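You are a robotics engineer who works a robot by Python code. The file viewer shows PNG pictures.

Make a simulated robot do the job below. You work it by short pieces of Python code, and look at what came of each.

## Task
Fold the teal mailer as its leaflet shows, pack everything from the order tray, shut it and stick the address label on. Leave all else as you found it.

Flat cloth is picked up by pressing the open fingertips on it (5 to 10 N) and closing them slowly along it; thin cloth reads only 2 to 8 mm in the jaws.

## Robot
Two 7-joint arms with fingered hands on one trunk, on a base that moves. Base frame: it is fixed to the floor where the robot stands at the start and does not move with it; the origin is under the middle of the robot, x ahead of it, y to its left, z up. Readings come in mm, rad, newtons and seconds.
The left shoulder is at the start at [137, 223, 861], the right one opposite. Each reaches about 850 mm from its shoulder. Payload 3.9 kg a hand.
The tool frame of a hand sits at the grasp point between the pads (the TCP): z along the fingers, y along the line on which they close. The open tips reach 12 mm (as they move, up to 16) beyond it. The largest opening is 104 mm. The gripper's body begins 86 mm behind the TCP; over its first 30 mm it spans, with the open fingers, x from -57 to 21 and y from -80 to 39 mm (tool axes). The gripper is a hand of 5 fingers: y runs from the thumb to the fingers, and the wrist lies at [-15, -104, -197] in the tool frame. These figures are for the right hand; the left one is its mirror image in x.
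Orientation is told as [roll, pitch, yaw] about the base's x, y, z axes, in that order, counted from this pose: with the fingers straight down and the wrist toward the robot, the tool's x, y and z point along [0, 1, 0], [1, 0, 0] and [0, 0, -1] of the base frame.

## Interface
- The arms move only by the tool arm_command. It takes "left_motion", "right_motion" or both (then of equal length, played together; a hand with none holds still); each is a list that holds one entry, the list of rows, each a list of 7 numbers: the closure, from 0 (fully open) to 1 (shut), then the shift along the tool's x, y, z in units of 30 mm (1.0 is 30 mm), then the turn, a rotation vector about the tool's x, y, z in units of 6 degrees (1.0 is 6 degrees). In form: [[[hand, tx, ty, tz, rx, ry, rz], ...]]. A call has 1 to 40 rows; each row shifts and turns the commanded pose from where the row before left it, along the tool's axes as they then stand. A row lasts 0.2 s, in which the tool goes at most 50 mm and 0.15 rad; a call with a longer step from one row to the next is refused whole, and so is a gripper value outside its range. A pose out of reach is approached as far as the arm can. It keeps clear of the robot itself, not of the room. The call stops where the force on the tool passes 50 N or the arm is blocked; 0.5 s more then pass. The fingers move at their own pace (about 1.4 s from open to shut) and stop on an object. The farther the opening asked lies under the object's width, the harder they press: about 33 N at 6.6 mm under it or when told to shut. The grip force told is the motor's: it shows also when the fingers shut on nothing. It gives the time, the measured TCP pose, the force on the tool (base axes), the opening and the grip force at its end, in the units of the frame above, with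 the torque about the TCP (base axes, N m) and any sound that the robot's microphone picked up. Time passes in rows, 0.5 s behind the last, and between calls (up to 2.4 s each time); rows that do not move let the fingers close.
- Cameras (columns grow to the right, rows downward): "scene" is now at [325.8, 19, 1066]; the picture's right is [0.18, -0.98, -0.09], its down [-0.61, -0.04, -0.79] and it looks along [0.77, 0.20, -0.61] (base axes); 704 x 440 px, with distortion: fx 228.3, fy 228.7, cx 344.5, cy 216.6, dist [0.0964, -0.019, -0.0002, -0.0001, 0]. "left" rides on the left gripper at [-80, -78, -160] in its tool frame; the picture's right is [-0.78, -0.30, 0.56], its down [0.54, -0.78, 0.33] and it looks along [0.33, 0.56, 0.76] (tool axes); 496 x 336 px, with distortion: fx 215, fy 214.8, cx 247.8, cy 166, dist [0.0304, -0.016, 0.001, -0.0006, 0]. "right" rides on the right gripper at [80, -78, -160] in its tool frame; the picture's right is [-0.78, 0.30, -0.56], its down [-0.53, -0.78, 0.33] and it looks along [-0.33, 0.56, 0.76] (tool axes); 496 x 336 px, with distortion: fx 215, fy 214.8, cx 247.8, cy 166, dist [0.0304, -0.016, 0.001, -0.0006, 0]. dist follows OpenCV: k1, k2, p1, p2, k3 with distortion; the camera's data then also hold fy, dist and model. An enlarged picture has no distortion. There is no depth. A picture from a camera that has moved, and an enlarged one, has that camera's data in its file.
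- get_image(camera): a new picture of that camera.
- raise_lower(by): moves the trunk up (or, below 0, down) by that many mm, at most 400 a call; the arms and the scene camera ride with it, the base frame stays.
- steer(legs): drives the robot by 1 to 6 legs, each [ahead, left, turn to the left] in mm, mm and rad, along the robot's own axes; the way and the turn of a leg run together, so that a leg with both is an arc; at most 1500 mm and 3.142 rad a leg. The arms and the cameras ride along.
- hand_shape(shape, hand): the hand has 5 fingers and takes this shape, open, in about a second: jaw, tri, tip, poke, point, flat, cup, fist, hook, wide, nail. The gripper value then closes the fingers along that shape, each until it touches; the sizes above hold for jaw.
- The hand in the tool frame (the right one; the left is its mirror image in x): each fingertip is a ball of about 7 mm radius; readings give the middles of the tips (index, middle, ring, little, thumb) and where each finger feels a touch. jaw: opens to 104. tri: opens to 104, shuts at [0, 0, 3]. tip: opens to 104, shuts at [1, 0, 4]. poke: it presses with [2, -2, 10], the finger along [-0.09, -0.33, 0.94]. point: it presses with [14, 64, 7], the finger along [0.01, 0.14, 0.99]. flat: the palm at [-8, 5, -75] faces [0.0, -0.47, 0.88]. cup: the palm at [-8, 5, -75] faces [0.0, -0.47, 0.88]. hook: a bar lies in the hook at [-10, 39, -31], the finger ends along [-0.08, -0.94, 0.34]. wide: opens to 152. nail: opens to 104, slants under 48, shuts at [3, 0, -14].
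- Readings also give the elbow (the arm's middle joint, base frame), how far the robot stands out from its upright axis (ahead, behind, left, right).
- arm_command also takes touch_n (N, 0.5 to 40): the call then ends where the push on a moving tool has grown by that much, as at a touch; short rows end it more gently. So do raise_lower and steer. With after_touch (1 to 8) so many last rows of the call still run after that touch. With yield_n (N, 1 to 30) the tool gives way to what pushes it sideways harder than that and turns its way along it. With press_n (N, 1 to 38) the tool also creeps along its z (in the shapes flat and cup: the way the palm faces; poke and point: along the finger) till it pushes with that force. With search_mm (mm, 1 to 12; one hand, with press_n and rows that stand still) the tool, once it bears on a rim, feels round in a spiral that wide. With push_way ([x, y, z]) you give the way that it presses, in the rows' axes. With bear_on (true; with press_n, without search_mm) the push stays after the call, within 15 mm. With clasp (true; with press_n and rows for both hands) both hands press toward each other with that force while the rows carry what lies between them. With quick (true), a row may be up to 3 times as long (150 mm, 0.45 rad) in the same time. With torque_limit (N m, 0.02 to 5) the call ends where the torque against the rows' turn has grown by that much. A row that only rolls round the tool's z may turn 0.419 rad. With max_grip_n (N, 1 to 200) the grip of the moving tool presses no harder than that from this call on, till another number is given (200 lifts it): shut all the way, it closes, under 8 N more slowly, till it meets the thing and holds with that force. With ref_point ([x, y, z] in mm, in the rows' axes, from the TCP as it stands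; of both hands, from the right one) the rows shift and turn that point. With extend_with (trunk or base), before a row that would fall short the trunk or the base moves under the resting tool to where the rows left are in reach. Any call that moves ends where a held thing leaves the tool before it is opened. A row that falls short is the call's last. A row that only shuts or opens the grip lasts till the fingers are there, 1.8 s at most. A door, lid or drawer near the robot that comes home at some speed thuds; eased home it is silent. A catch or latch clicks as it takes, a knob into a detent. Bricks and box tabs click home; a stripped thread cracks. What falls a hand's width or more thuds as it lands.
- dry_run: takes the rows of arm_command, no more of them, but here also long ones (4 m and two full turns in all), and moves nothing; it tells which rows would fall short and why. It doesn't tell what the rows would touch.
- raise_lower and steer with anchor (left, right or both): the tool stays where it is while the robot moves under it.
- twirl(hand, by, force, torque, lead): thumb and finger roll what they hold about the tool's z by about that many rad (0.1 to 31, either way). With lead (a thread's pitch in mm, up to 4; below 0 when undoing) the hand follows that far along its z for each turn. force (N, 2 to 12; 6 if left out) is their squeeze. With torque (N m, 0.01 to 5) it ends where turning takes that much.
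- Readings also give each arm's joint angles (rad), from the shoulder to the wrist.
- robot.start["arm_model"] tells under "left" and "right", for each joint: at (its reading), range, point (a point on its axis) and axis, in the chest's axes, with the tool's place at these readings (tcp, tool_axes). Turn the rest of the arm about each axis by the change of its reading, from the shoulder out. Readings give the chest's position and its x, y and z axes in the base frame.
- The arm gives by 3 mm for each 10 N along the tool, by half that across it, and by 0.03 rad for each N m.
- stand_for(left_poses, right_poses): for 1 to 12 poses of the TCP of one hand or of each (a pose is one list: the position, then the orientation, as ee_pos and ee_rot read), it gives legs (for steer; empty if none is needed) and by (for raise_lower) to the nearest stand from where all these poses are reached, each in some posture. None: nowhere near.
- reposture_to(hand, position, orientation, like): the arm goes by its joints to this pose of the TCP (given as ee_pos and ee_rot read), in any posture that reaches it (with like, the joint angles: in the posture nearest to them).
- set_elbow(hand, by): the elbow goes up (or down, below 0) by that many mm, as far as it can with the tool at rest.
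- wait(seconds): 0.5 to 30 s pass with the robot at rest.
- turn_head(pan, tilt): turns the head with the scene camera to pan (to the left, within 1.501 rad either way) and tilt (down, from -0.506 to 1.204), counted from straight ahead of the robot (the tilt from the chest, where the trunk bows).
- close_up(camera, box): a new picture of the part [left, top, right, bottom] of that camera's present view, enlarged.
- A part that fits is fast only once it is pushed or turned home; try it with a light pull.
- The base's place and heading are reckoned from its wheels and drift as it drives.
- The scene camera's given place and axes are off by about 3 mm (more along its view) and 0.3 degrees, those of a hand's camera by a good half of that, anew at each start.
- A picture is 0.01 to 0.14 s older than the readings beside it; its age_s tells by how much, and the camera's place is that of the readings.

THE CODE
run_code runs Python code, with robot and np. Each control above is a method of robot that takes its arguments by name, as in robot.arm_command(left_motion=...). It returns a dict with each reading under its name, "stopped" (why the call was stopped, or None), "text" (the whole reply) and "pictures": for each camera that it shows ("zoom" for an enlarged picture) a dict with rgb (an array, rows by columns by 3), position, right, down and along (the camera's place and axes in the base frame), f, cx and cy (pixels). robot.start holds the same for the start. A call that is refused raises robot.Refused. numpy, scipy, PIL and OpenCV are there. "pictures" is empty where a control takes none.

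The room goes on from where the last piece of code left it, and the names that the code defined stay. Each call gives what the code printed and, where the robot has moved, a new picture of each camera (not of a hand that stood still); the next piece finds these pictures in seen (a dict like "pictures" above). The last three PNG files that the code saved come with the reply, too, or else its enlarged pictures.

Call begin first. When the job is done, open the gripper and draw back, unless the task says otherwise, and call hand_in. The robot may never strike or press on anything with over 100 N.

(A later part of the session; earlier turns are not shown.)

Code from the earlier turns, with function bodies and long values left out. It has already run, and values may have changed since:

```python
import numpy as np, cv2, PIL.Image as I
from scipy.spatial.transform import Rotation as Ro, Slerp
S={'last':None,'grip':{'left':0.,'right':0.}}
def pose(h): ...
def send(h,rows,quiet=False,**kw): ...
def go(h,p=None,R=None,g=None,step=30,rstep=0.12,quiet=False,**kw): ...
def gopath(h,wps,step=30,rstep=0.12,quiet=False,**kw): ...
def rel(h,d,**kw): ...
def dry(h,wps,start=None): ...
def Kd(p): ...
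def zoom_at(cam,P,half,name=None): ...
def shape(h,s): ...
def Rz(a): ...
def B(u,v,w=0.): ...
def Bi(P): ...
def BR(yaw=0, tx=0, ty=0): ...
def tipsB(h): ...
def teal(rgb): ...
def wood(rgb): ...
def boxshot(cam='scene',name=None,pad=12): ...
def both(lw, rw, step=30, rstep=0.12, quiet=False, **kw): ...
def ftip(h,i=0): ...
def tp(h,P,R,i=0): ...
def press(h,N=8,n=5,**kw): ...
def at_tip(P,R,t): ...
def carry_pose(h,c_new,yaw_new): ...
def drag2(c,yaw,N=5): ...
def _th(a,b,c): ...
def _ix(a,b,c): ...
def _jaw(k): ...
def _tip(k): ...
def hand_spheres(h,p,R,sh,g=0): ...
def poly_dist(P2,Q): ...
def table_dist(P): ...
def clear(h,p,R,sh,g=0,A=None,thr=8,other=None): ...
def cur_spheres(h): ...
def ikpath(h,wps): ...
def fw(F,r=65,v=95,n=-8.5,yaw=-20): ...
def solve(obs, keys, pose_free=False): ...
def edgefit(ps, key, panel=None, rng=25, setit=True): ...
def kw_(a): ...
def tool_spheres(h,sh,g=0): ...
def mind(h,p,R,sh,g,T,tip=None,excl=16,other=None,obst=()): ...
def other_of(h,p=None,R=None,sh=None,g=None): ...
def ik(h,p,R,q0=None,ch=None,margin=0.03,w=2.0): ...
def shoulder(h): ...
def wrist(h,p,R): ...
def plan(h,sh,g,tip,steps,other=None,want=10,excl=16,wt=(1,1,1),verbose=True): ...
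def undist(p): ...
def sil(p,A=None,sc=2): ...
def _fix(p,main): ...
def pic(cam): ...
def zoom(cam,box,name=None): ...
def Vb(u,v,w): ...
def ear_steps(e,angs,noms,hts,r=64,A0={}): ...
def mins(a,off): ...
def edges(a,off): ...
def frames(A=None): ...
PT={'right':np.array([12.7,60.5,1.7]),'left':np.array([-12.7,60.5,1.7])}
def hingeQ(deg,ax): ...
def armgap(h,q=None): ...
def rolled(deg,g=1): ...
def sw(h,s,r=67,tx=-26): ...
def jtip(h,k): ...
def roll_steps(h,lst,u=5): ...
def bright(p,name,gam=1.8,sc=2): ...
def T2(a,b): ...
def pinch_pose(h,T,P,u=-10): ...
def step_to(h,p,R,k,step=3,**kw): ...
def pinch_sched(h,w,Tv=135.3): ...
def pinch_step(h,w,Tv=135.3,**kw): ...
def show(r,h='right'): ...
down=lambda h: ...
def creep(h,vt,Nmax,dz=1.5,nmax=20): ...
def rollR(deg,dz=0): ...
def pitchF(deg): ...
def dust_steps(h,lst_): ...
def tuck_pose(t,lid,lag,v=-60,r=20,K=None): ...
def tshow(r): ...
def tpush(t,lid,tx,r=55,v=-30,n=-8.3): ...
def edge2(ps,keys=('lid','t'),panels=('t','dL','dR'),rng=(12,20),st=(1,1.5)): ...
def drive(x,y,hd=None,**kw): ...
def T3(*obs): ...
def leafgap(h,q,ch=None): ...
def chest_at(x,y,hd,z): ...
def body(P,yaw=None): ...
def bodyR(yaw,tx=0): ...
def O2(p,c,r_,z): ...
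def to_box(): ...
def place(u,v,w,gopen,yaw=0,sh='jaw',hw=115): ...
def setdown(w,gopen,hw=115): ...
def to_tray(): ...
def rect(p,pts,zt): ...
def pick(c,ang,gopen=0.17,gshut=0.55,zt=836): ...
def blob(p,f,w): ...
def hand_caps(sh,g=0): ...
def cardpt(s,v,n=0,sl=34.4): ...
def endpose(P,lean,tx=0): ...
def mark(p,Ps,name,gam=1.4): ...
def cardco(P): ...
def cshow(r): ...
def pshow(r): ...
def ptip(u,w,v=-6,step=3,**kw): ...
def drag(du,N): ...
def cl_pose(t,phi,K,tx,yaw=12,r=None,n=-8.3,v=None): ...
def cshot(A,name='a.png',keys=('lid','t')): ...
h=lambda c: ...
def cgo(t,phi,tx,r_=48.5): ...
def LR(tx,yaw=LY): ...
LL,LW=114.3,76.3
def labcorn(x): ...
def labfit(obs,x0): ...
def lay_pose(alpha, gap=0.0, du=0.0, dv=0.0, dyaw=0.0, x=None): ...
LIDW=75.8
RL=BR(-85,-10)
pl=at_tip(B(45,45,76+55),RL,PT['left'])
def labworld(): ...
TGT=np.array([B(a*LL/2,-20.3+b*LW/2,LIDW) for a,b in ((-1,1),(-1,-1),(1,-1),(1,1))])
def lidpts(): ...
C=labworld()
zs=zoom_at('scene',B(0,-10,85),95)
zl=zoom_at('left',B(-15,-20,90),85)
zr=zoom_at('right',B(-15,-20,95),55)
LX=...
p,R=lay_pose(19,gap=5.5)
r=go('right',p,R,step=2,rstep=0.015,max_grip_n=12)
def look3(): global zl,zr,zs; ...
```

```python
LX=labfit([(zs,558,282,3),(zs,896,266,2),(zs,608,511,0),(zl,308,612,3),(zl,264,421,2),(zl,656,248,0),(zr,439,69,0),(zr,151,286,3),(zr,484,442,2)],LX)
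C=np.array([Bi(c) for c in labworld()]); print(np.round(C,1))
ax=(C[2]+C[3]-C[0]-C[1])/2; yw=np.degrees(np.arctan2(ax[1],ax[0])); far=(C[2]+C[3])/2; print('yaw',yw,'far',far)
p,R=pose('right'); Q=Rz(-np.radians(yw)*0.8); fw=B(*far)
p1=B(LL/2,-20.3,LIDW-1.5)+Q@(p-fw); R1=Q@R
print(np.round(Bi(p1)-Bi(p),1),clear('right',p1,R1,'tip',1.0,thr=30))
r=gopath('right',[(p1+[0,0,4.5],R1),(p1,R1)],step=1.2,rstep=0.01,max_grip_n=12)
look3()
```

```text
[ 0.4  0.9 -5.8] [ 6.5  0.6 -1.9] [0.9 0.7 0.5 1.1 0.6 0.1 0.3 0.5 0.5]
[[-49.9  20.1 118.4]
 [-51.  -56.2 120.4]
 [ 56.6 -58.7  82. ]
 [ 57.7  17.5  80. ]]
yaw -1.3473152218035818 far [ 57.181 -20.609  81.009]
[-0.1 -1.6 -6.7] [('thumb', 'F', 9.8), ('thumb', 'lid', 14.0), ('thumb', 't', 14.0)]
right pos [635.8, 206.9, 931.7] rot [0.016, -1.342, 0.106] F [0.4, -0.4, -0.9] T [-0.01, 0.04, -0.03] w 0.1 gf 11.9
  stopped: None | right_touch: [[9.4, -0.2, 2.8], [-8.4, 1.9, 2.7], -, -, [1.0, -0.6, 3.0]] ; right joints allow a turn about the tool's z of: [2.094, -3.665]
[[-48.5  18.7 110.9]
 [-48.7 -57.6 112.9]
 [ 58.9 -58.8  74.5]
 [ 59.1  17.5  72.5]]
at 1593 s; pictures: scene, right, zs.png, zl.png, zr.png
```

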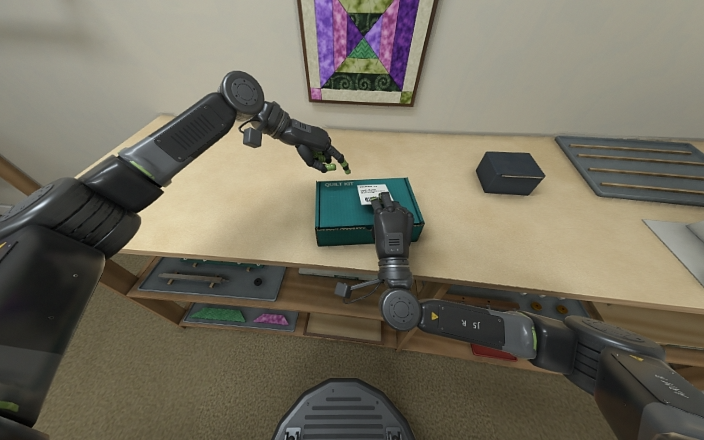

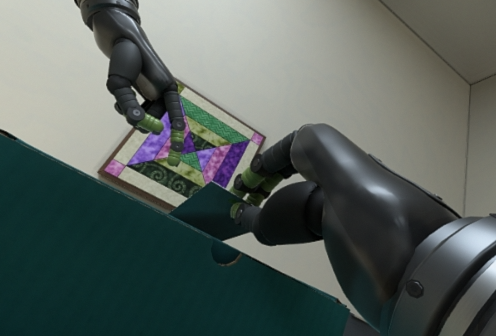

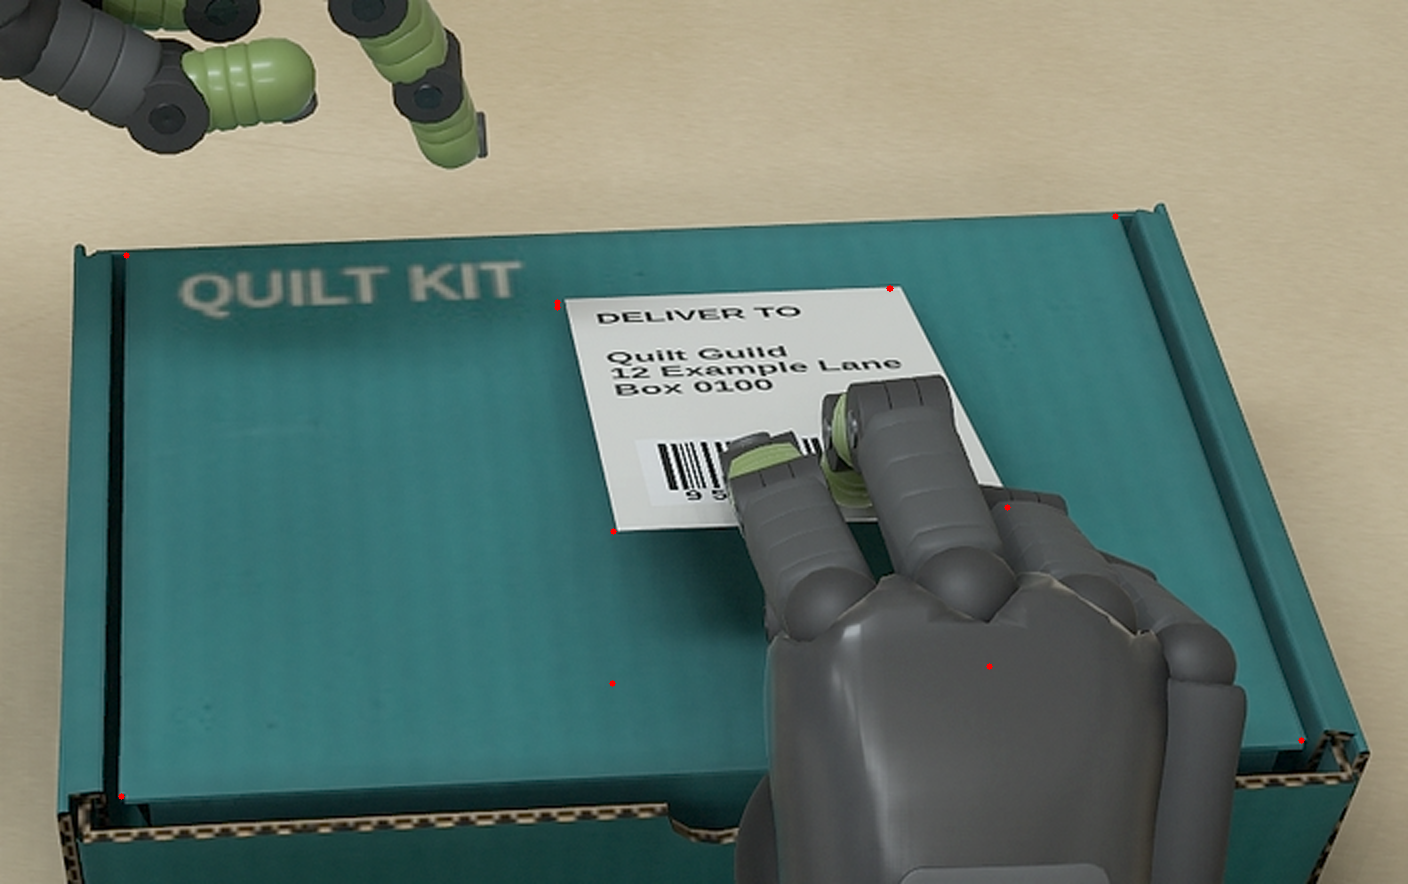

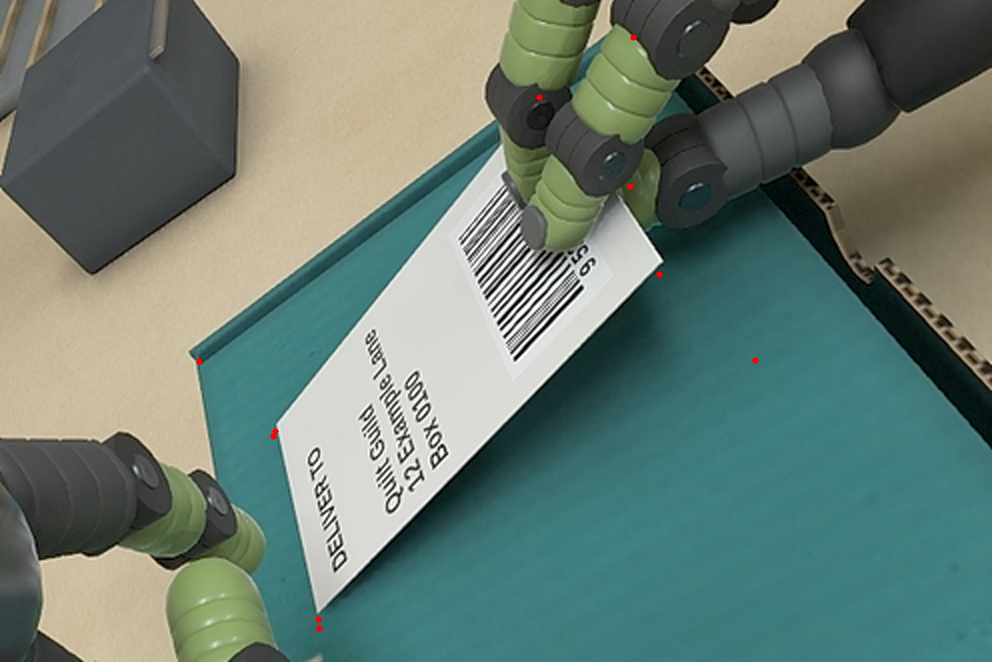

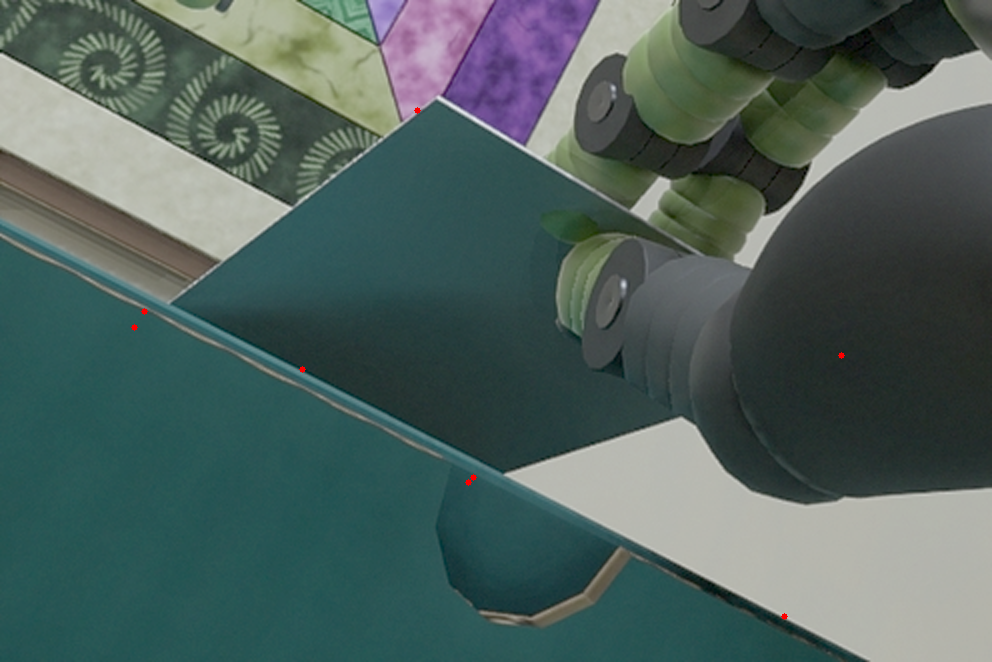

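```python
r=send('right',[[g,0,0,0,0,0,0] for g in (0.96,0.94,0.92,0.92,0.92)],max_grip_n=12)
print(np.round(tipsB('right'),1))
look3()
```

```text
right pos [635.8, 207.0, 931.7] rot [0.017, -1.342, 0.104] F [-0.1, 0.0, -0.1] T [0.0, 0.01, -0.03] w 8.3 gf 0.1
  stopped: None | left_mean force: [0.15, -0.02, 0.08] ; right_mean force: [-0.14, -0.07, 0.21] ; right joints allow a turn about the tool's z of: [2.094, -3.665]
[[ -36.4  -10.8  119.4]
 [ -36.3  -29.   120.1]
 [ -99.5  -43.7  115. ]
 [-107.1  -54.   116.4]
 [ -42.4  -20.1   97.6]]
[[-48.5  18.8 110.9]
 [-48.7 -57.5 112.8]
 [ 58.9 -58.8  74.5]
 [ 59.2  17.5  72.6]]
at 1595 s; pictures: scene, right, zs.png, zl.png, zr.png
```

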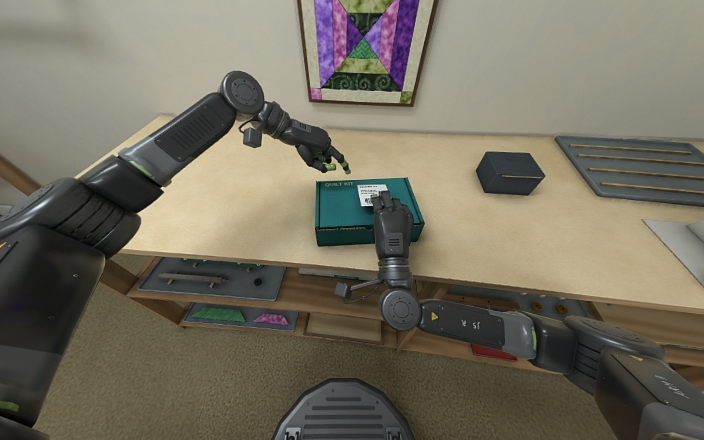

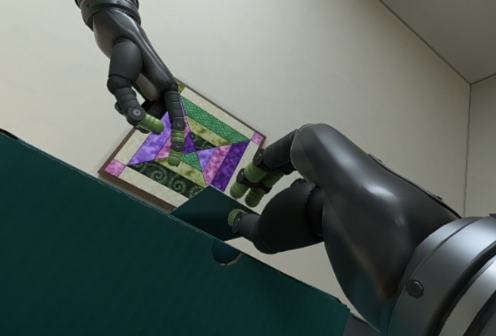

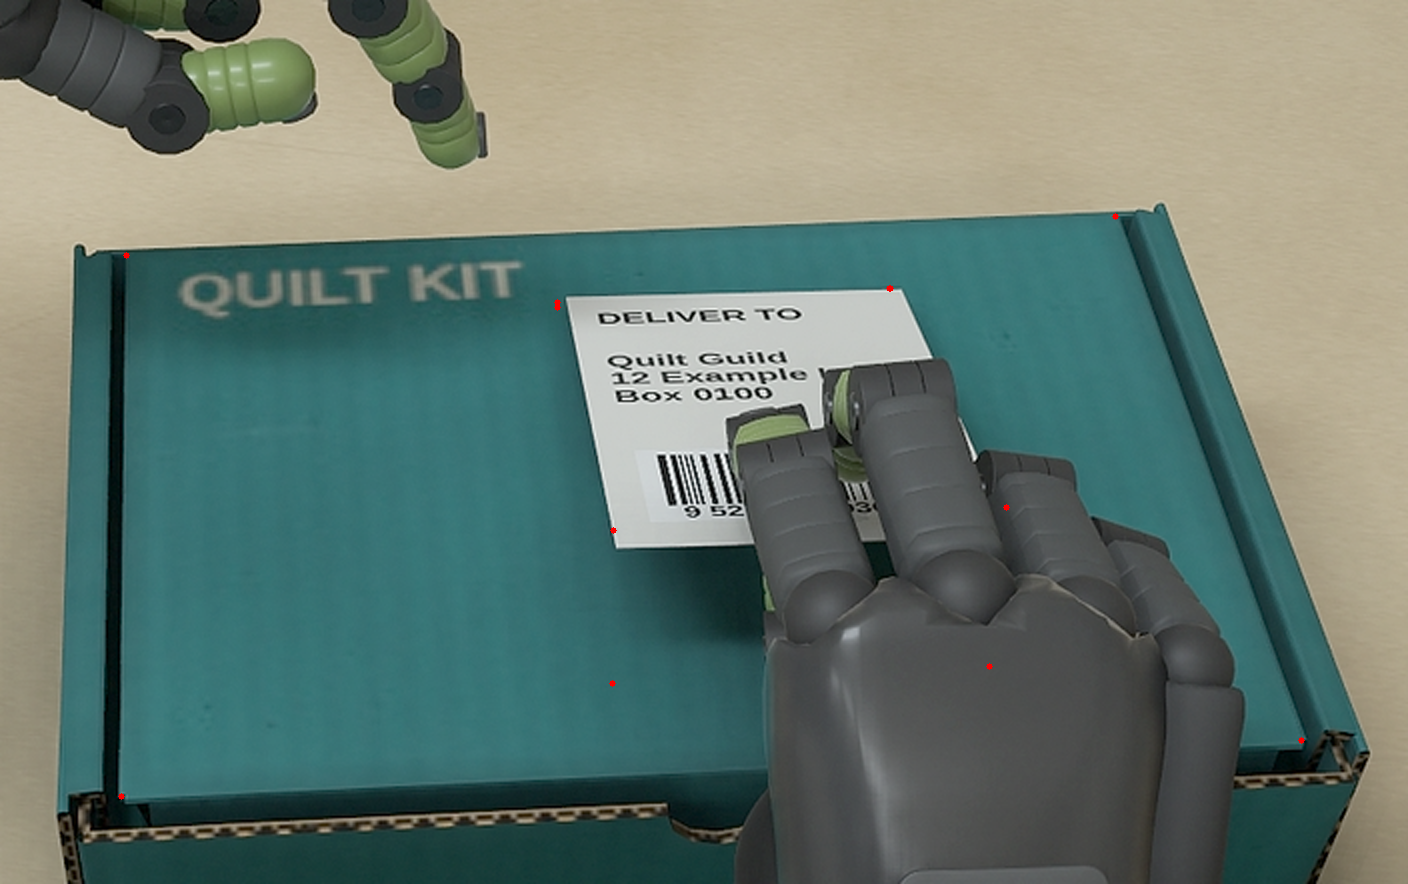

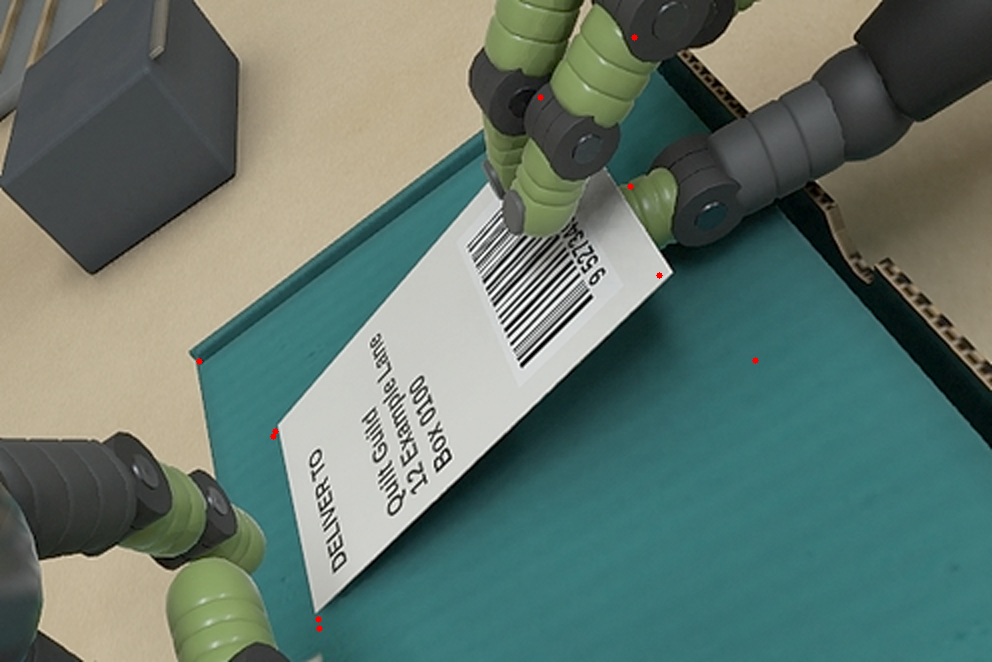

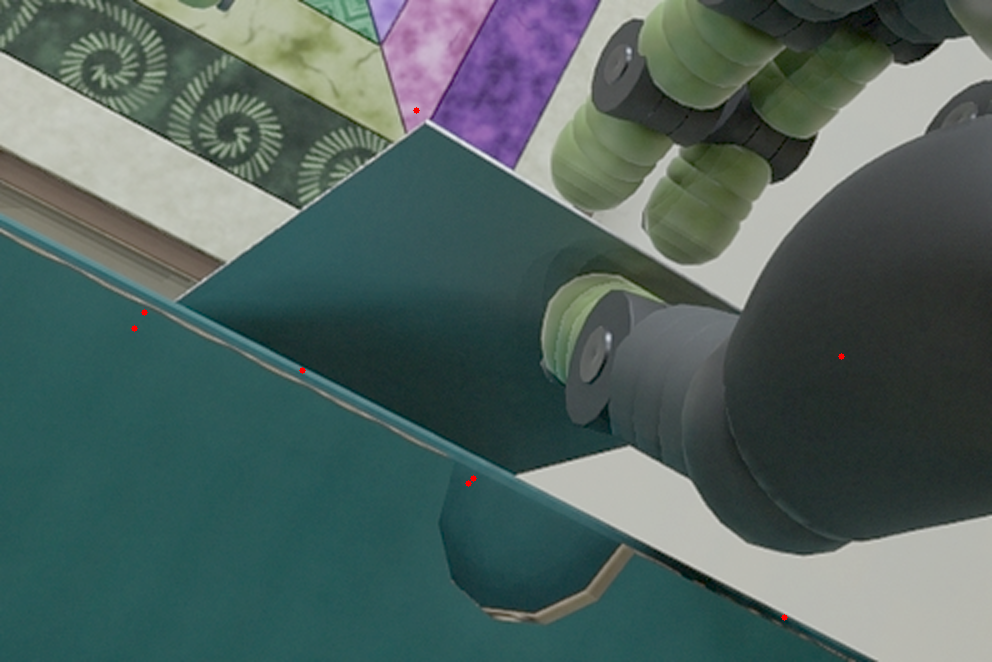

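```python
r=rel('right',Vb(-7,0,-1),step=2.5)
print(np.round(tipsB('right'),1))
look3()
```

```text
right pos [627.6, 205.3, 931.2] rot [0.017, -1.342, 0.105] F [-0.9, 0.3, 0.0] T [-0.08, 0.03, 0.01] w 8.3 gf 0.0
  stopped: None | right joints allow a turn about the tool's z of: [2.094, -3.665]
[[ -44.8  -11.3  118.9]
 [ -44.7  -29.5  119.6]
 [-107.8  -44.2  114.5]
 [-115.4  -54.6  115.9]
 [ -50.7  -20.6   97.1]]
[[-56.9  18.3 110.4]
 [-57.1 -58.  112.3]
 [ 50.6 -59.2  74. ]
 [ 50.8  17.1  72.1]]
at 1596 s; pictures: scene, right, zs.png, zl.png, zr.png
```

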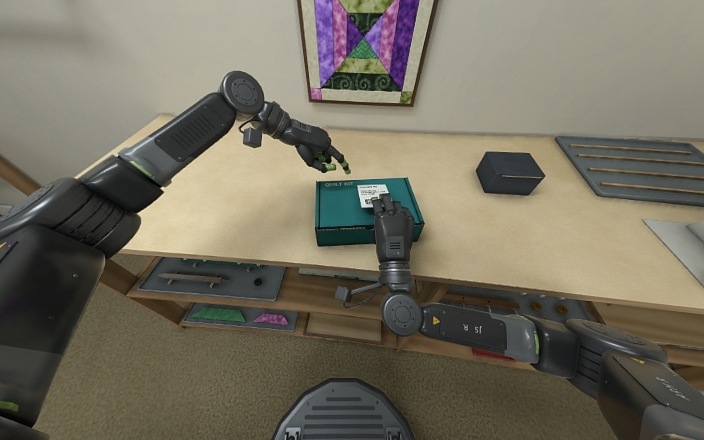

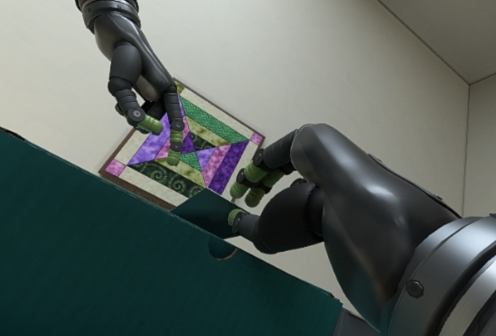

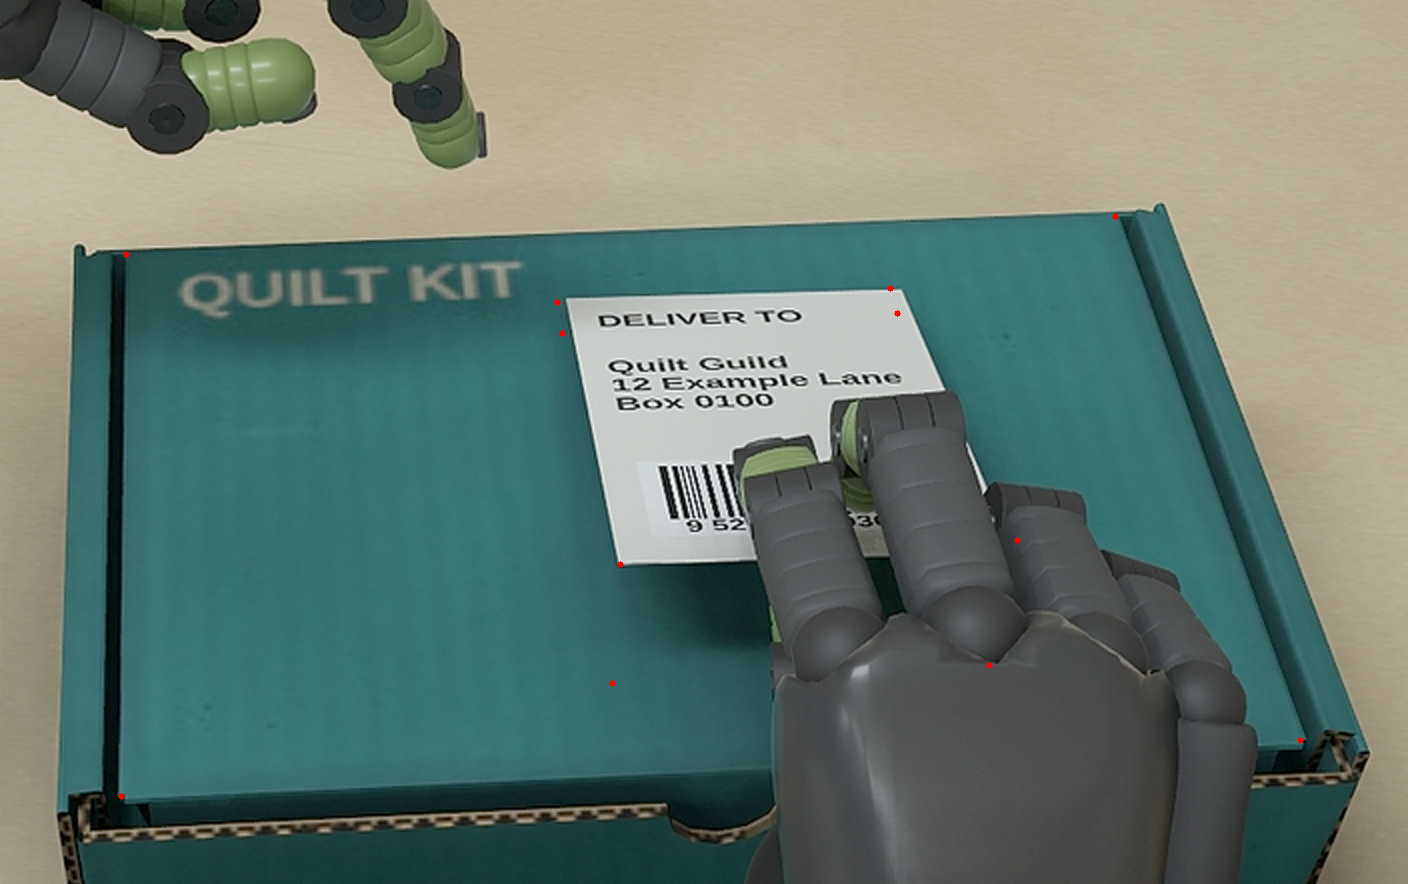

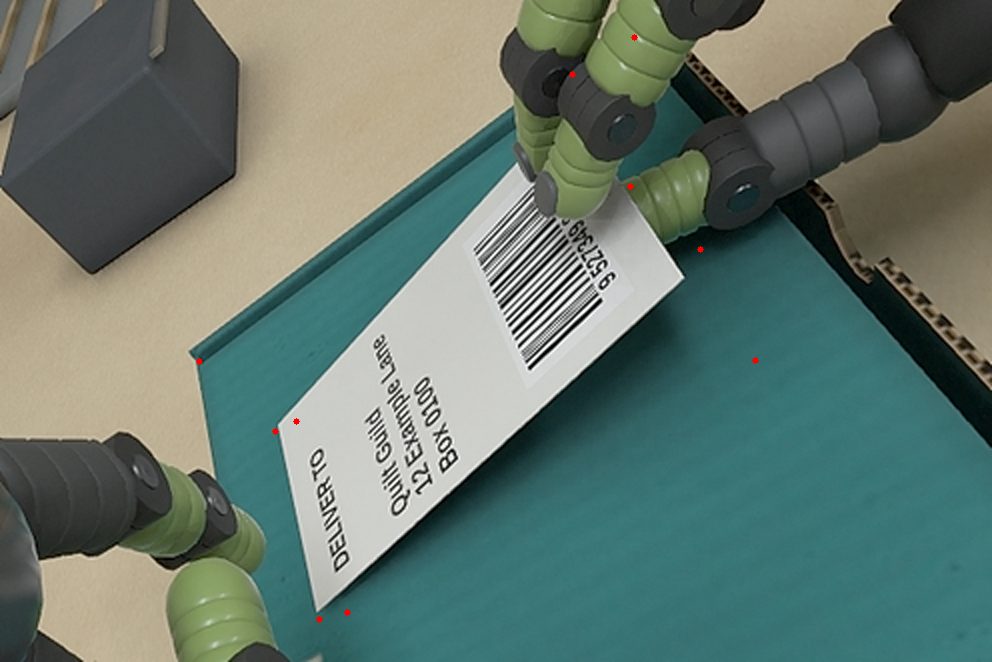

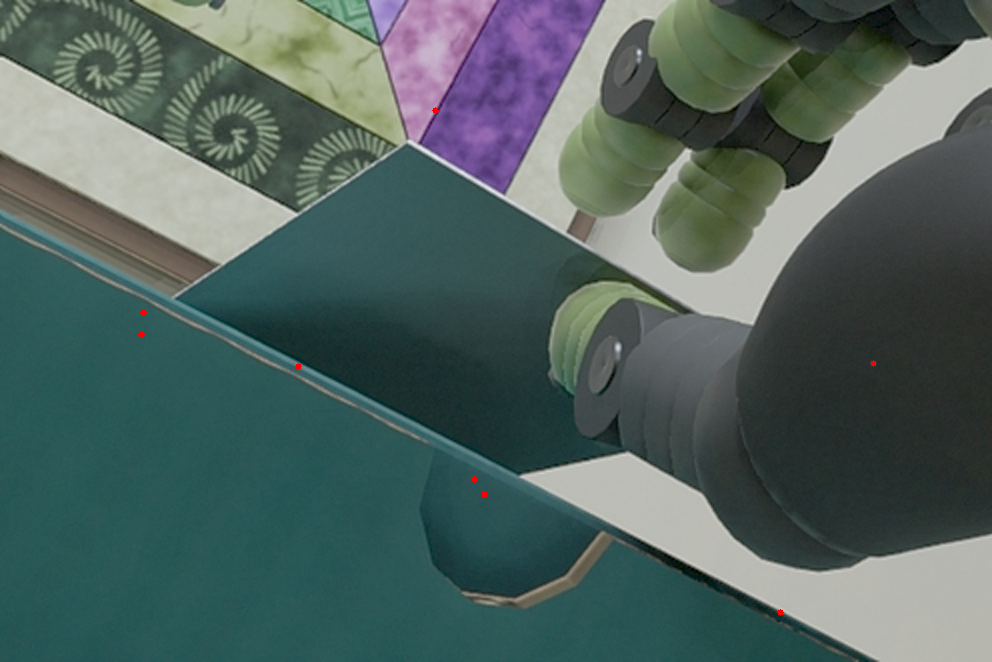

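```python
p,R=pose('right'); tt=ftip('right',4)
R2=R@Ro.from_euler('x',9,degrees=True).as_matrix()
wp=[(at_tip(B(-52,-20.5,90),R2,tt),R2),(at_tip(B(-55,-20.5,86.5),R2,tt),R2),(at_tip(B(-68,-20.5,86.5),R2,tt),R2)]
for w in wp: print(clear('right',w[0],w[1],'tip',0.92,thr=12))
r=gopath('right',wp[:2],step=1.5,rstep=0.025,touch_n=2)
print(np.round(tipsB('right'),1))
look3()
```

```text
[('thumb', 'F', 6.4), ('thumb', 'lid', 7.4), ('thumb', 't', 8.1)]
[('thumb', 'F', 2.6), ('thumb', 'lid', 3.9), ('thumb', 't', 4.1)]
[('thumb', 'F', 1.4), ('thumb', 'lid', 6.3), ('thumb', 't', 6.5)]
right pos [624.4, 205.3, 921.2] rot [0.006, -1.188, 0.114] F [-1.4, -0.2, -0.2] T [-0.02, 0.0, 0.0] w 8.3 gf 0.0
  stopped: None | right joints allow a turn about the tool's z of: [1.92, -3.665]
[[ -46.5  -10.9  107.8]
 [ -46.3  -29.1  108.4]
 [-109.5  -43.7  113. ]
 [-116.8  -54.   115.5]
 [ -55.8  -20.1   87.1]]
[[-59.7  18.8 101.3]
 [-59.7 -57.5 103.1]
 [ 40.8 -58.8  48.7]
 [ 40.8  17.5  46.9]]
at 1599 s; pictures: scene, right, zs.png, zl.png, zr.png
```

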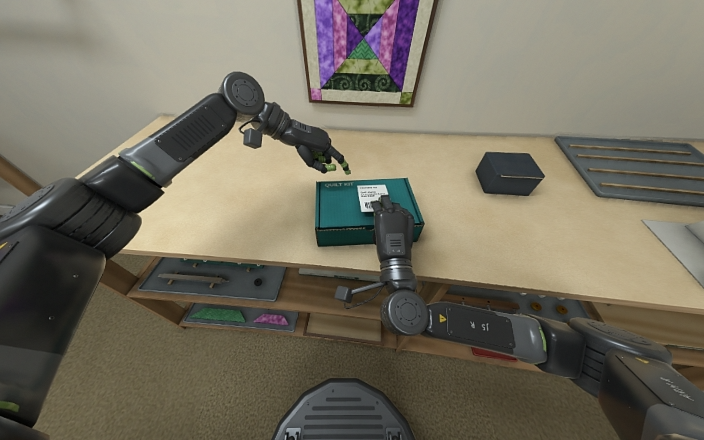

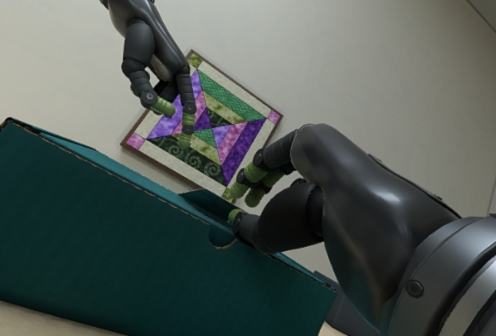

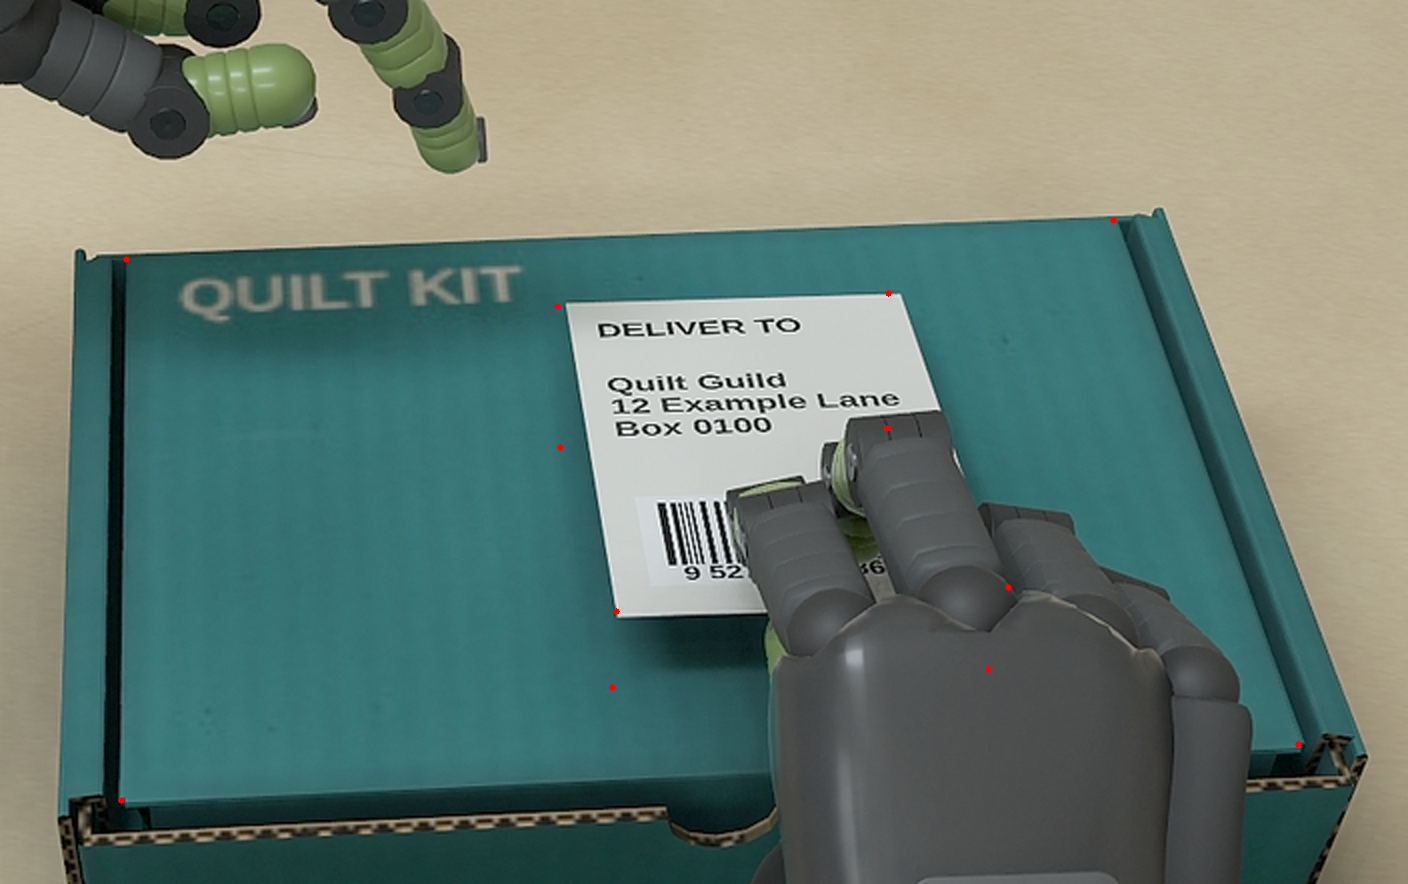

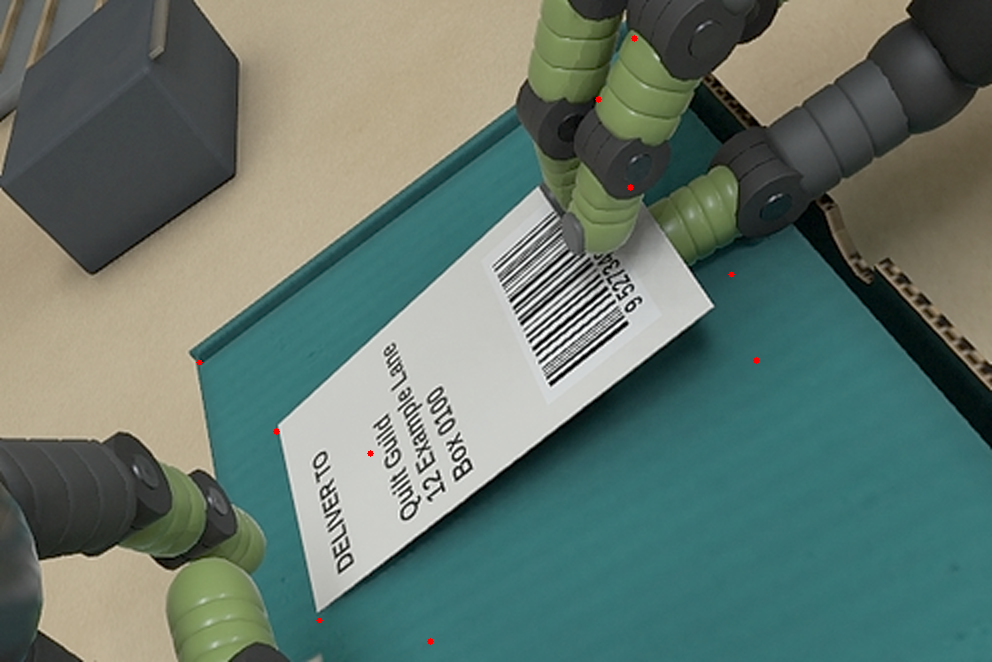

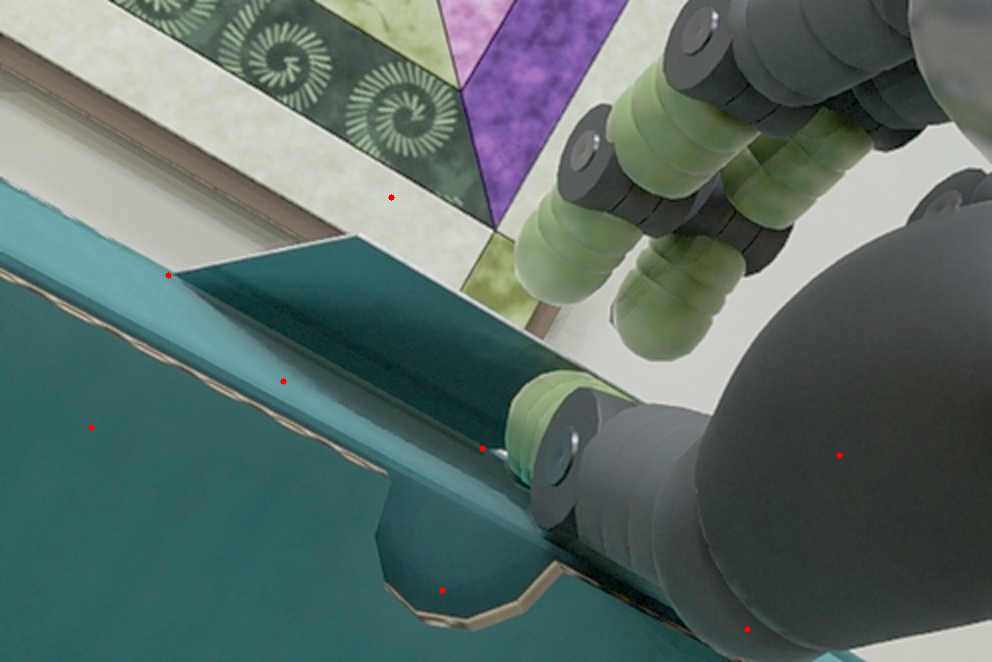

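```python
r=rel('right',Vb(-12,0,1.5),step=1.0,touch_n=2.5)
r=rel('right',Vb(-25,0,30),step=6)
zs=zoom_at('scene',B(0,-10,85),95); mark(zs,np.vstack([TGT,lidpts()]),'zs.png')
zl=zoom_at('left',B(-15,-20,80),85); mark(zl,np.vstack([TGT,lidpts()]),'zl.png')
zr=zoom_at('right',B(-15,-20,80),55); mark(zr,TGT,'zr.png',gam=1.8)
```

```text
right pos [613.6, 202.7, 922.9] rot [0.005, -1.189, 0.116] F [0.8, -0.3, 0.0] T [-0.02, -0.02, -0.01] w 8.3 gf 0.0
  stopped: None | right joints allow a turn about the tool's z of: [1.92, -3.665]
right pos [588.1, 199.7, 952.2] rot [0.006, -1.188, 0.114] F [0.2, 0.2, 0.5] T [-0.03, 0.01, -0.01] w 8.3 gf 0.0
  stopped: None | right joints allow a turn about the tool's z of: [1.745, -4.189]
at 1604 s; pictures: scene, right, zs.png, zl.png, zr.png
```

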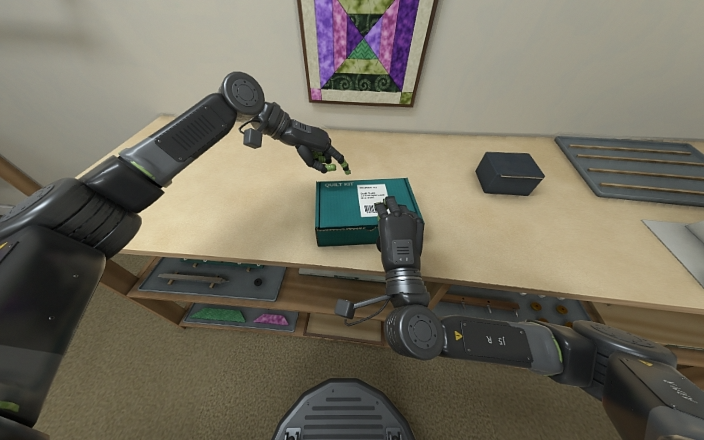

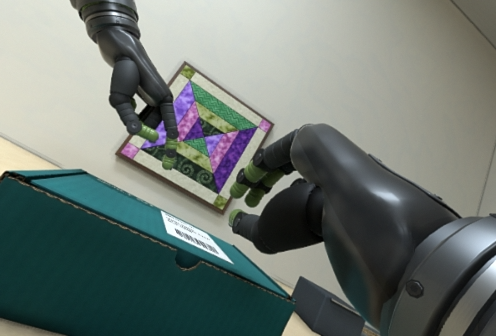

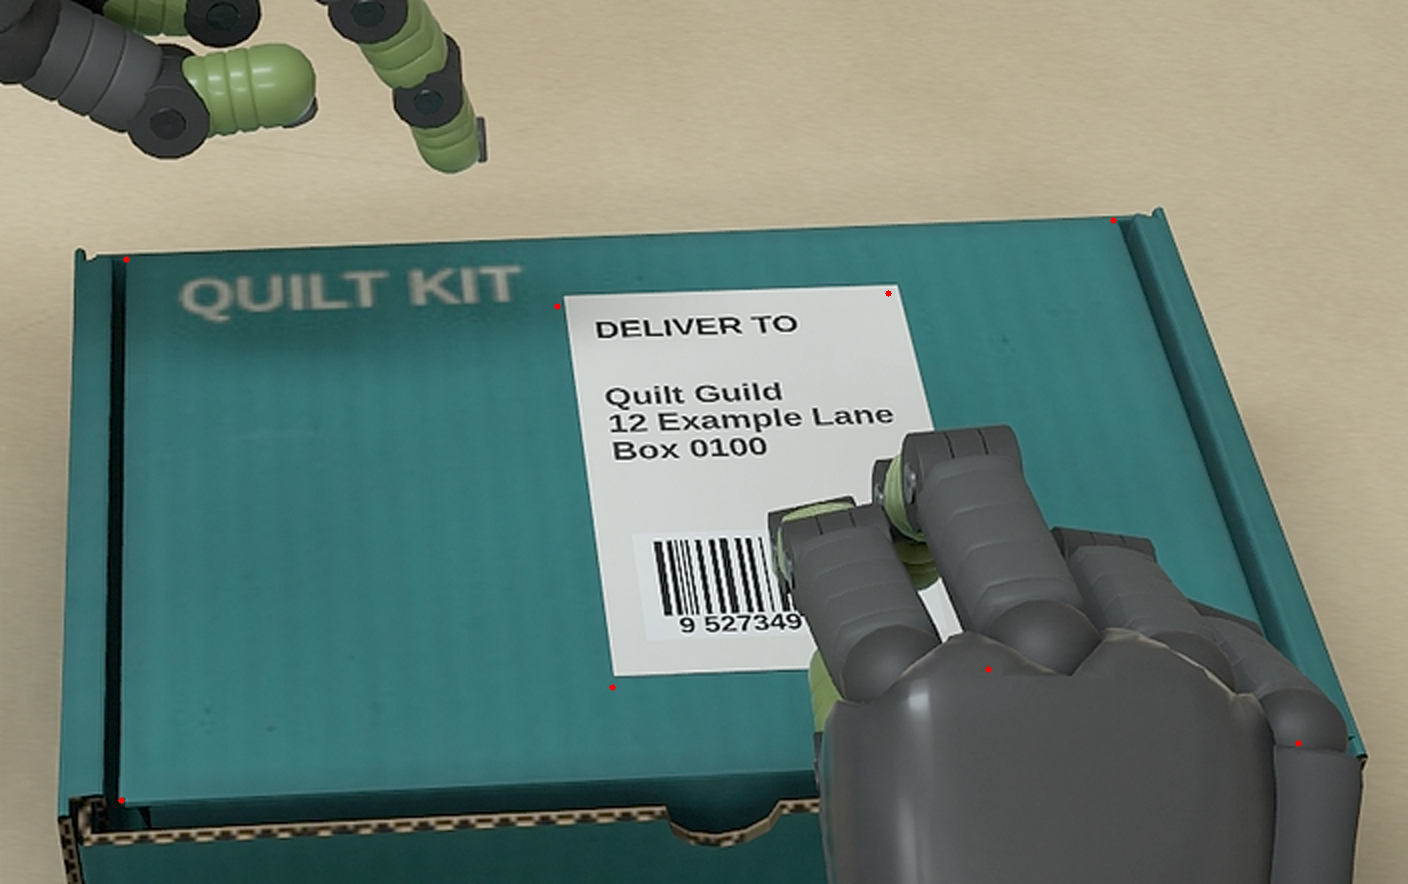

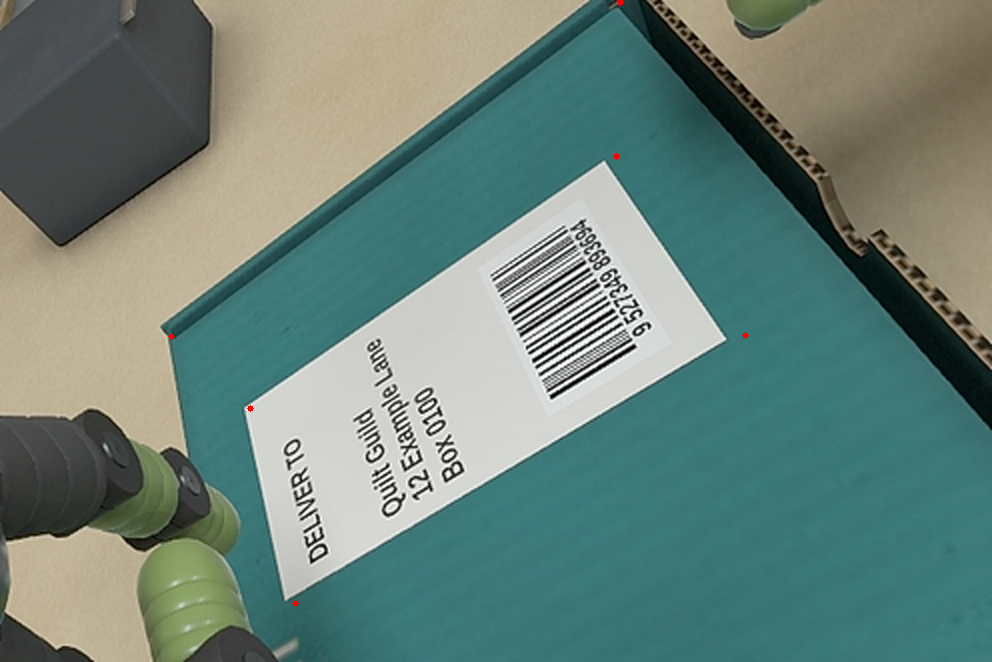

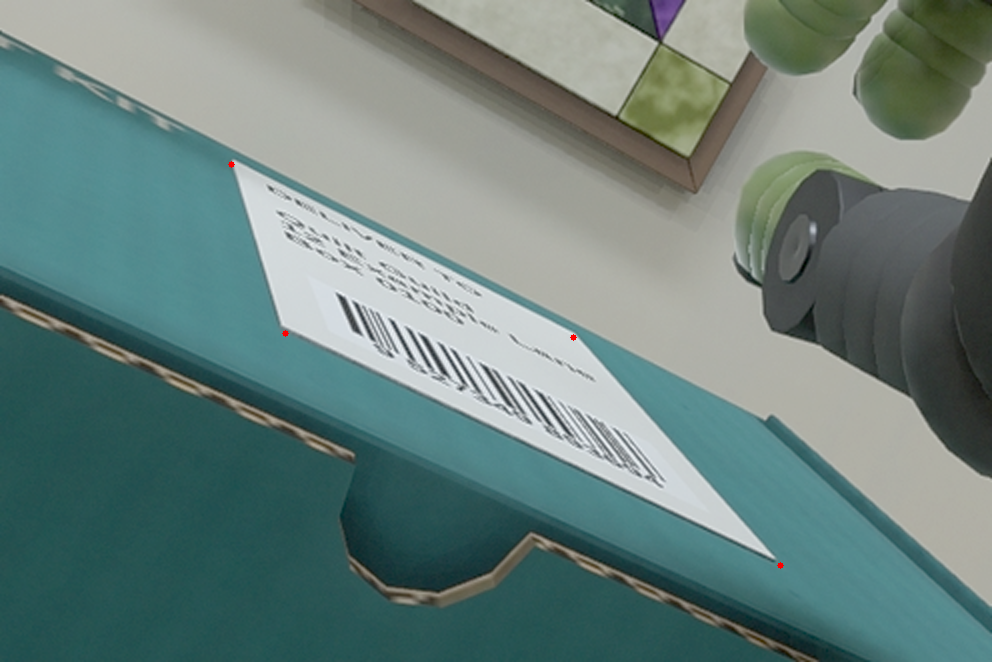

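```python
r=go('right',B(-130,-150,170),BR(10,-55),step=20,rstep=0.06)
def dab(u,v,N=7,n=7,R=None,up=14,verbose=True):
    R=RL if R is None else R; t=ftip('left',0)
    r=go('left',at_tip(B(u,v,76+7+up),R,t),R,step=15,quiet=True)
    r=go('left',at_tip(B(u,v,76+7-5),R,t),R,step=2.5,touch_n=2.5,quiet=True); w0=tipsB('left')[0]
    r=send('left',[[S['grip']['left'],0,0,0,0,0,0]]*n,press_n=N,push_way=list(map(float,pose('left')[1].T@[0,0,-1.])),quiet=True)
    ex=[l for l in r['text'].split('\n') if 'heard' in l or 'press' in l]
    print((u,v),'touch',np.round(w0,1),'pressed',np.round(tipsB('left')[0],1),'F',r.get('left_mean force'),r['left_contact_force'],r['stopped'],ex)
    return r
def undab(up=14): return go('left',pose('left')[0]+[0,0,up],step=7,quiet=True)
r=dab(3,-21,7,10)
zl=zoom_at('left',B(0,-20,78),70); bright(zl,'zl.png',1.2,2)
zs=zoom_at('scene',B(0,-10,85),95); mark(zs,np.vstack([TGT,lidpts()]),'zs.png')
```

```text
right pos [581.3, 146.8, 966.5] rot [-0.001, -1.096, 0.202] F [-0.1, 0.5, 0.0] T [0.0, 0.0, 0.01] w 8.3 gf 0.2
  stopped: None | right hand out of reach, approached as far as the arm can: row 4 (row 4: joint 4 at its end (1 is at the shoulder); short by 15.0 mm and 0.035 rad) ; right joints allow a turn about the tool's z of: [1.745, 0.0]
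(3, -21) touch [  2.  -22.3  80.2] pressed [  2.3 -23.3  79.8] F [-0.54, 0.67, 5.4] [-0.7, 0.6, 7.1] None []
at 1611 s; pictures: scene, right, left, zl.png, zs.png
```

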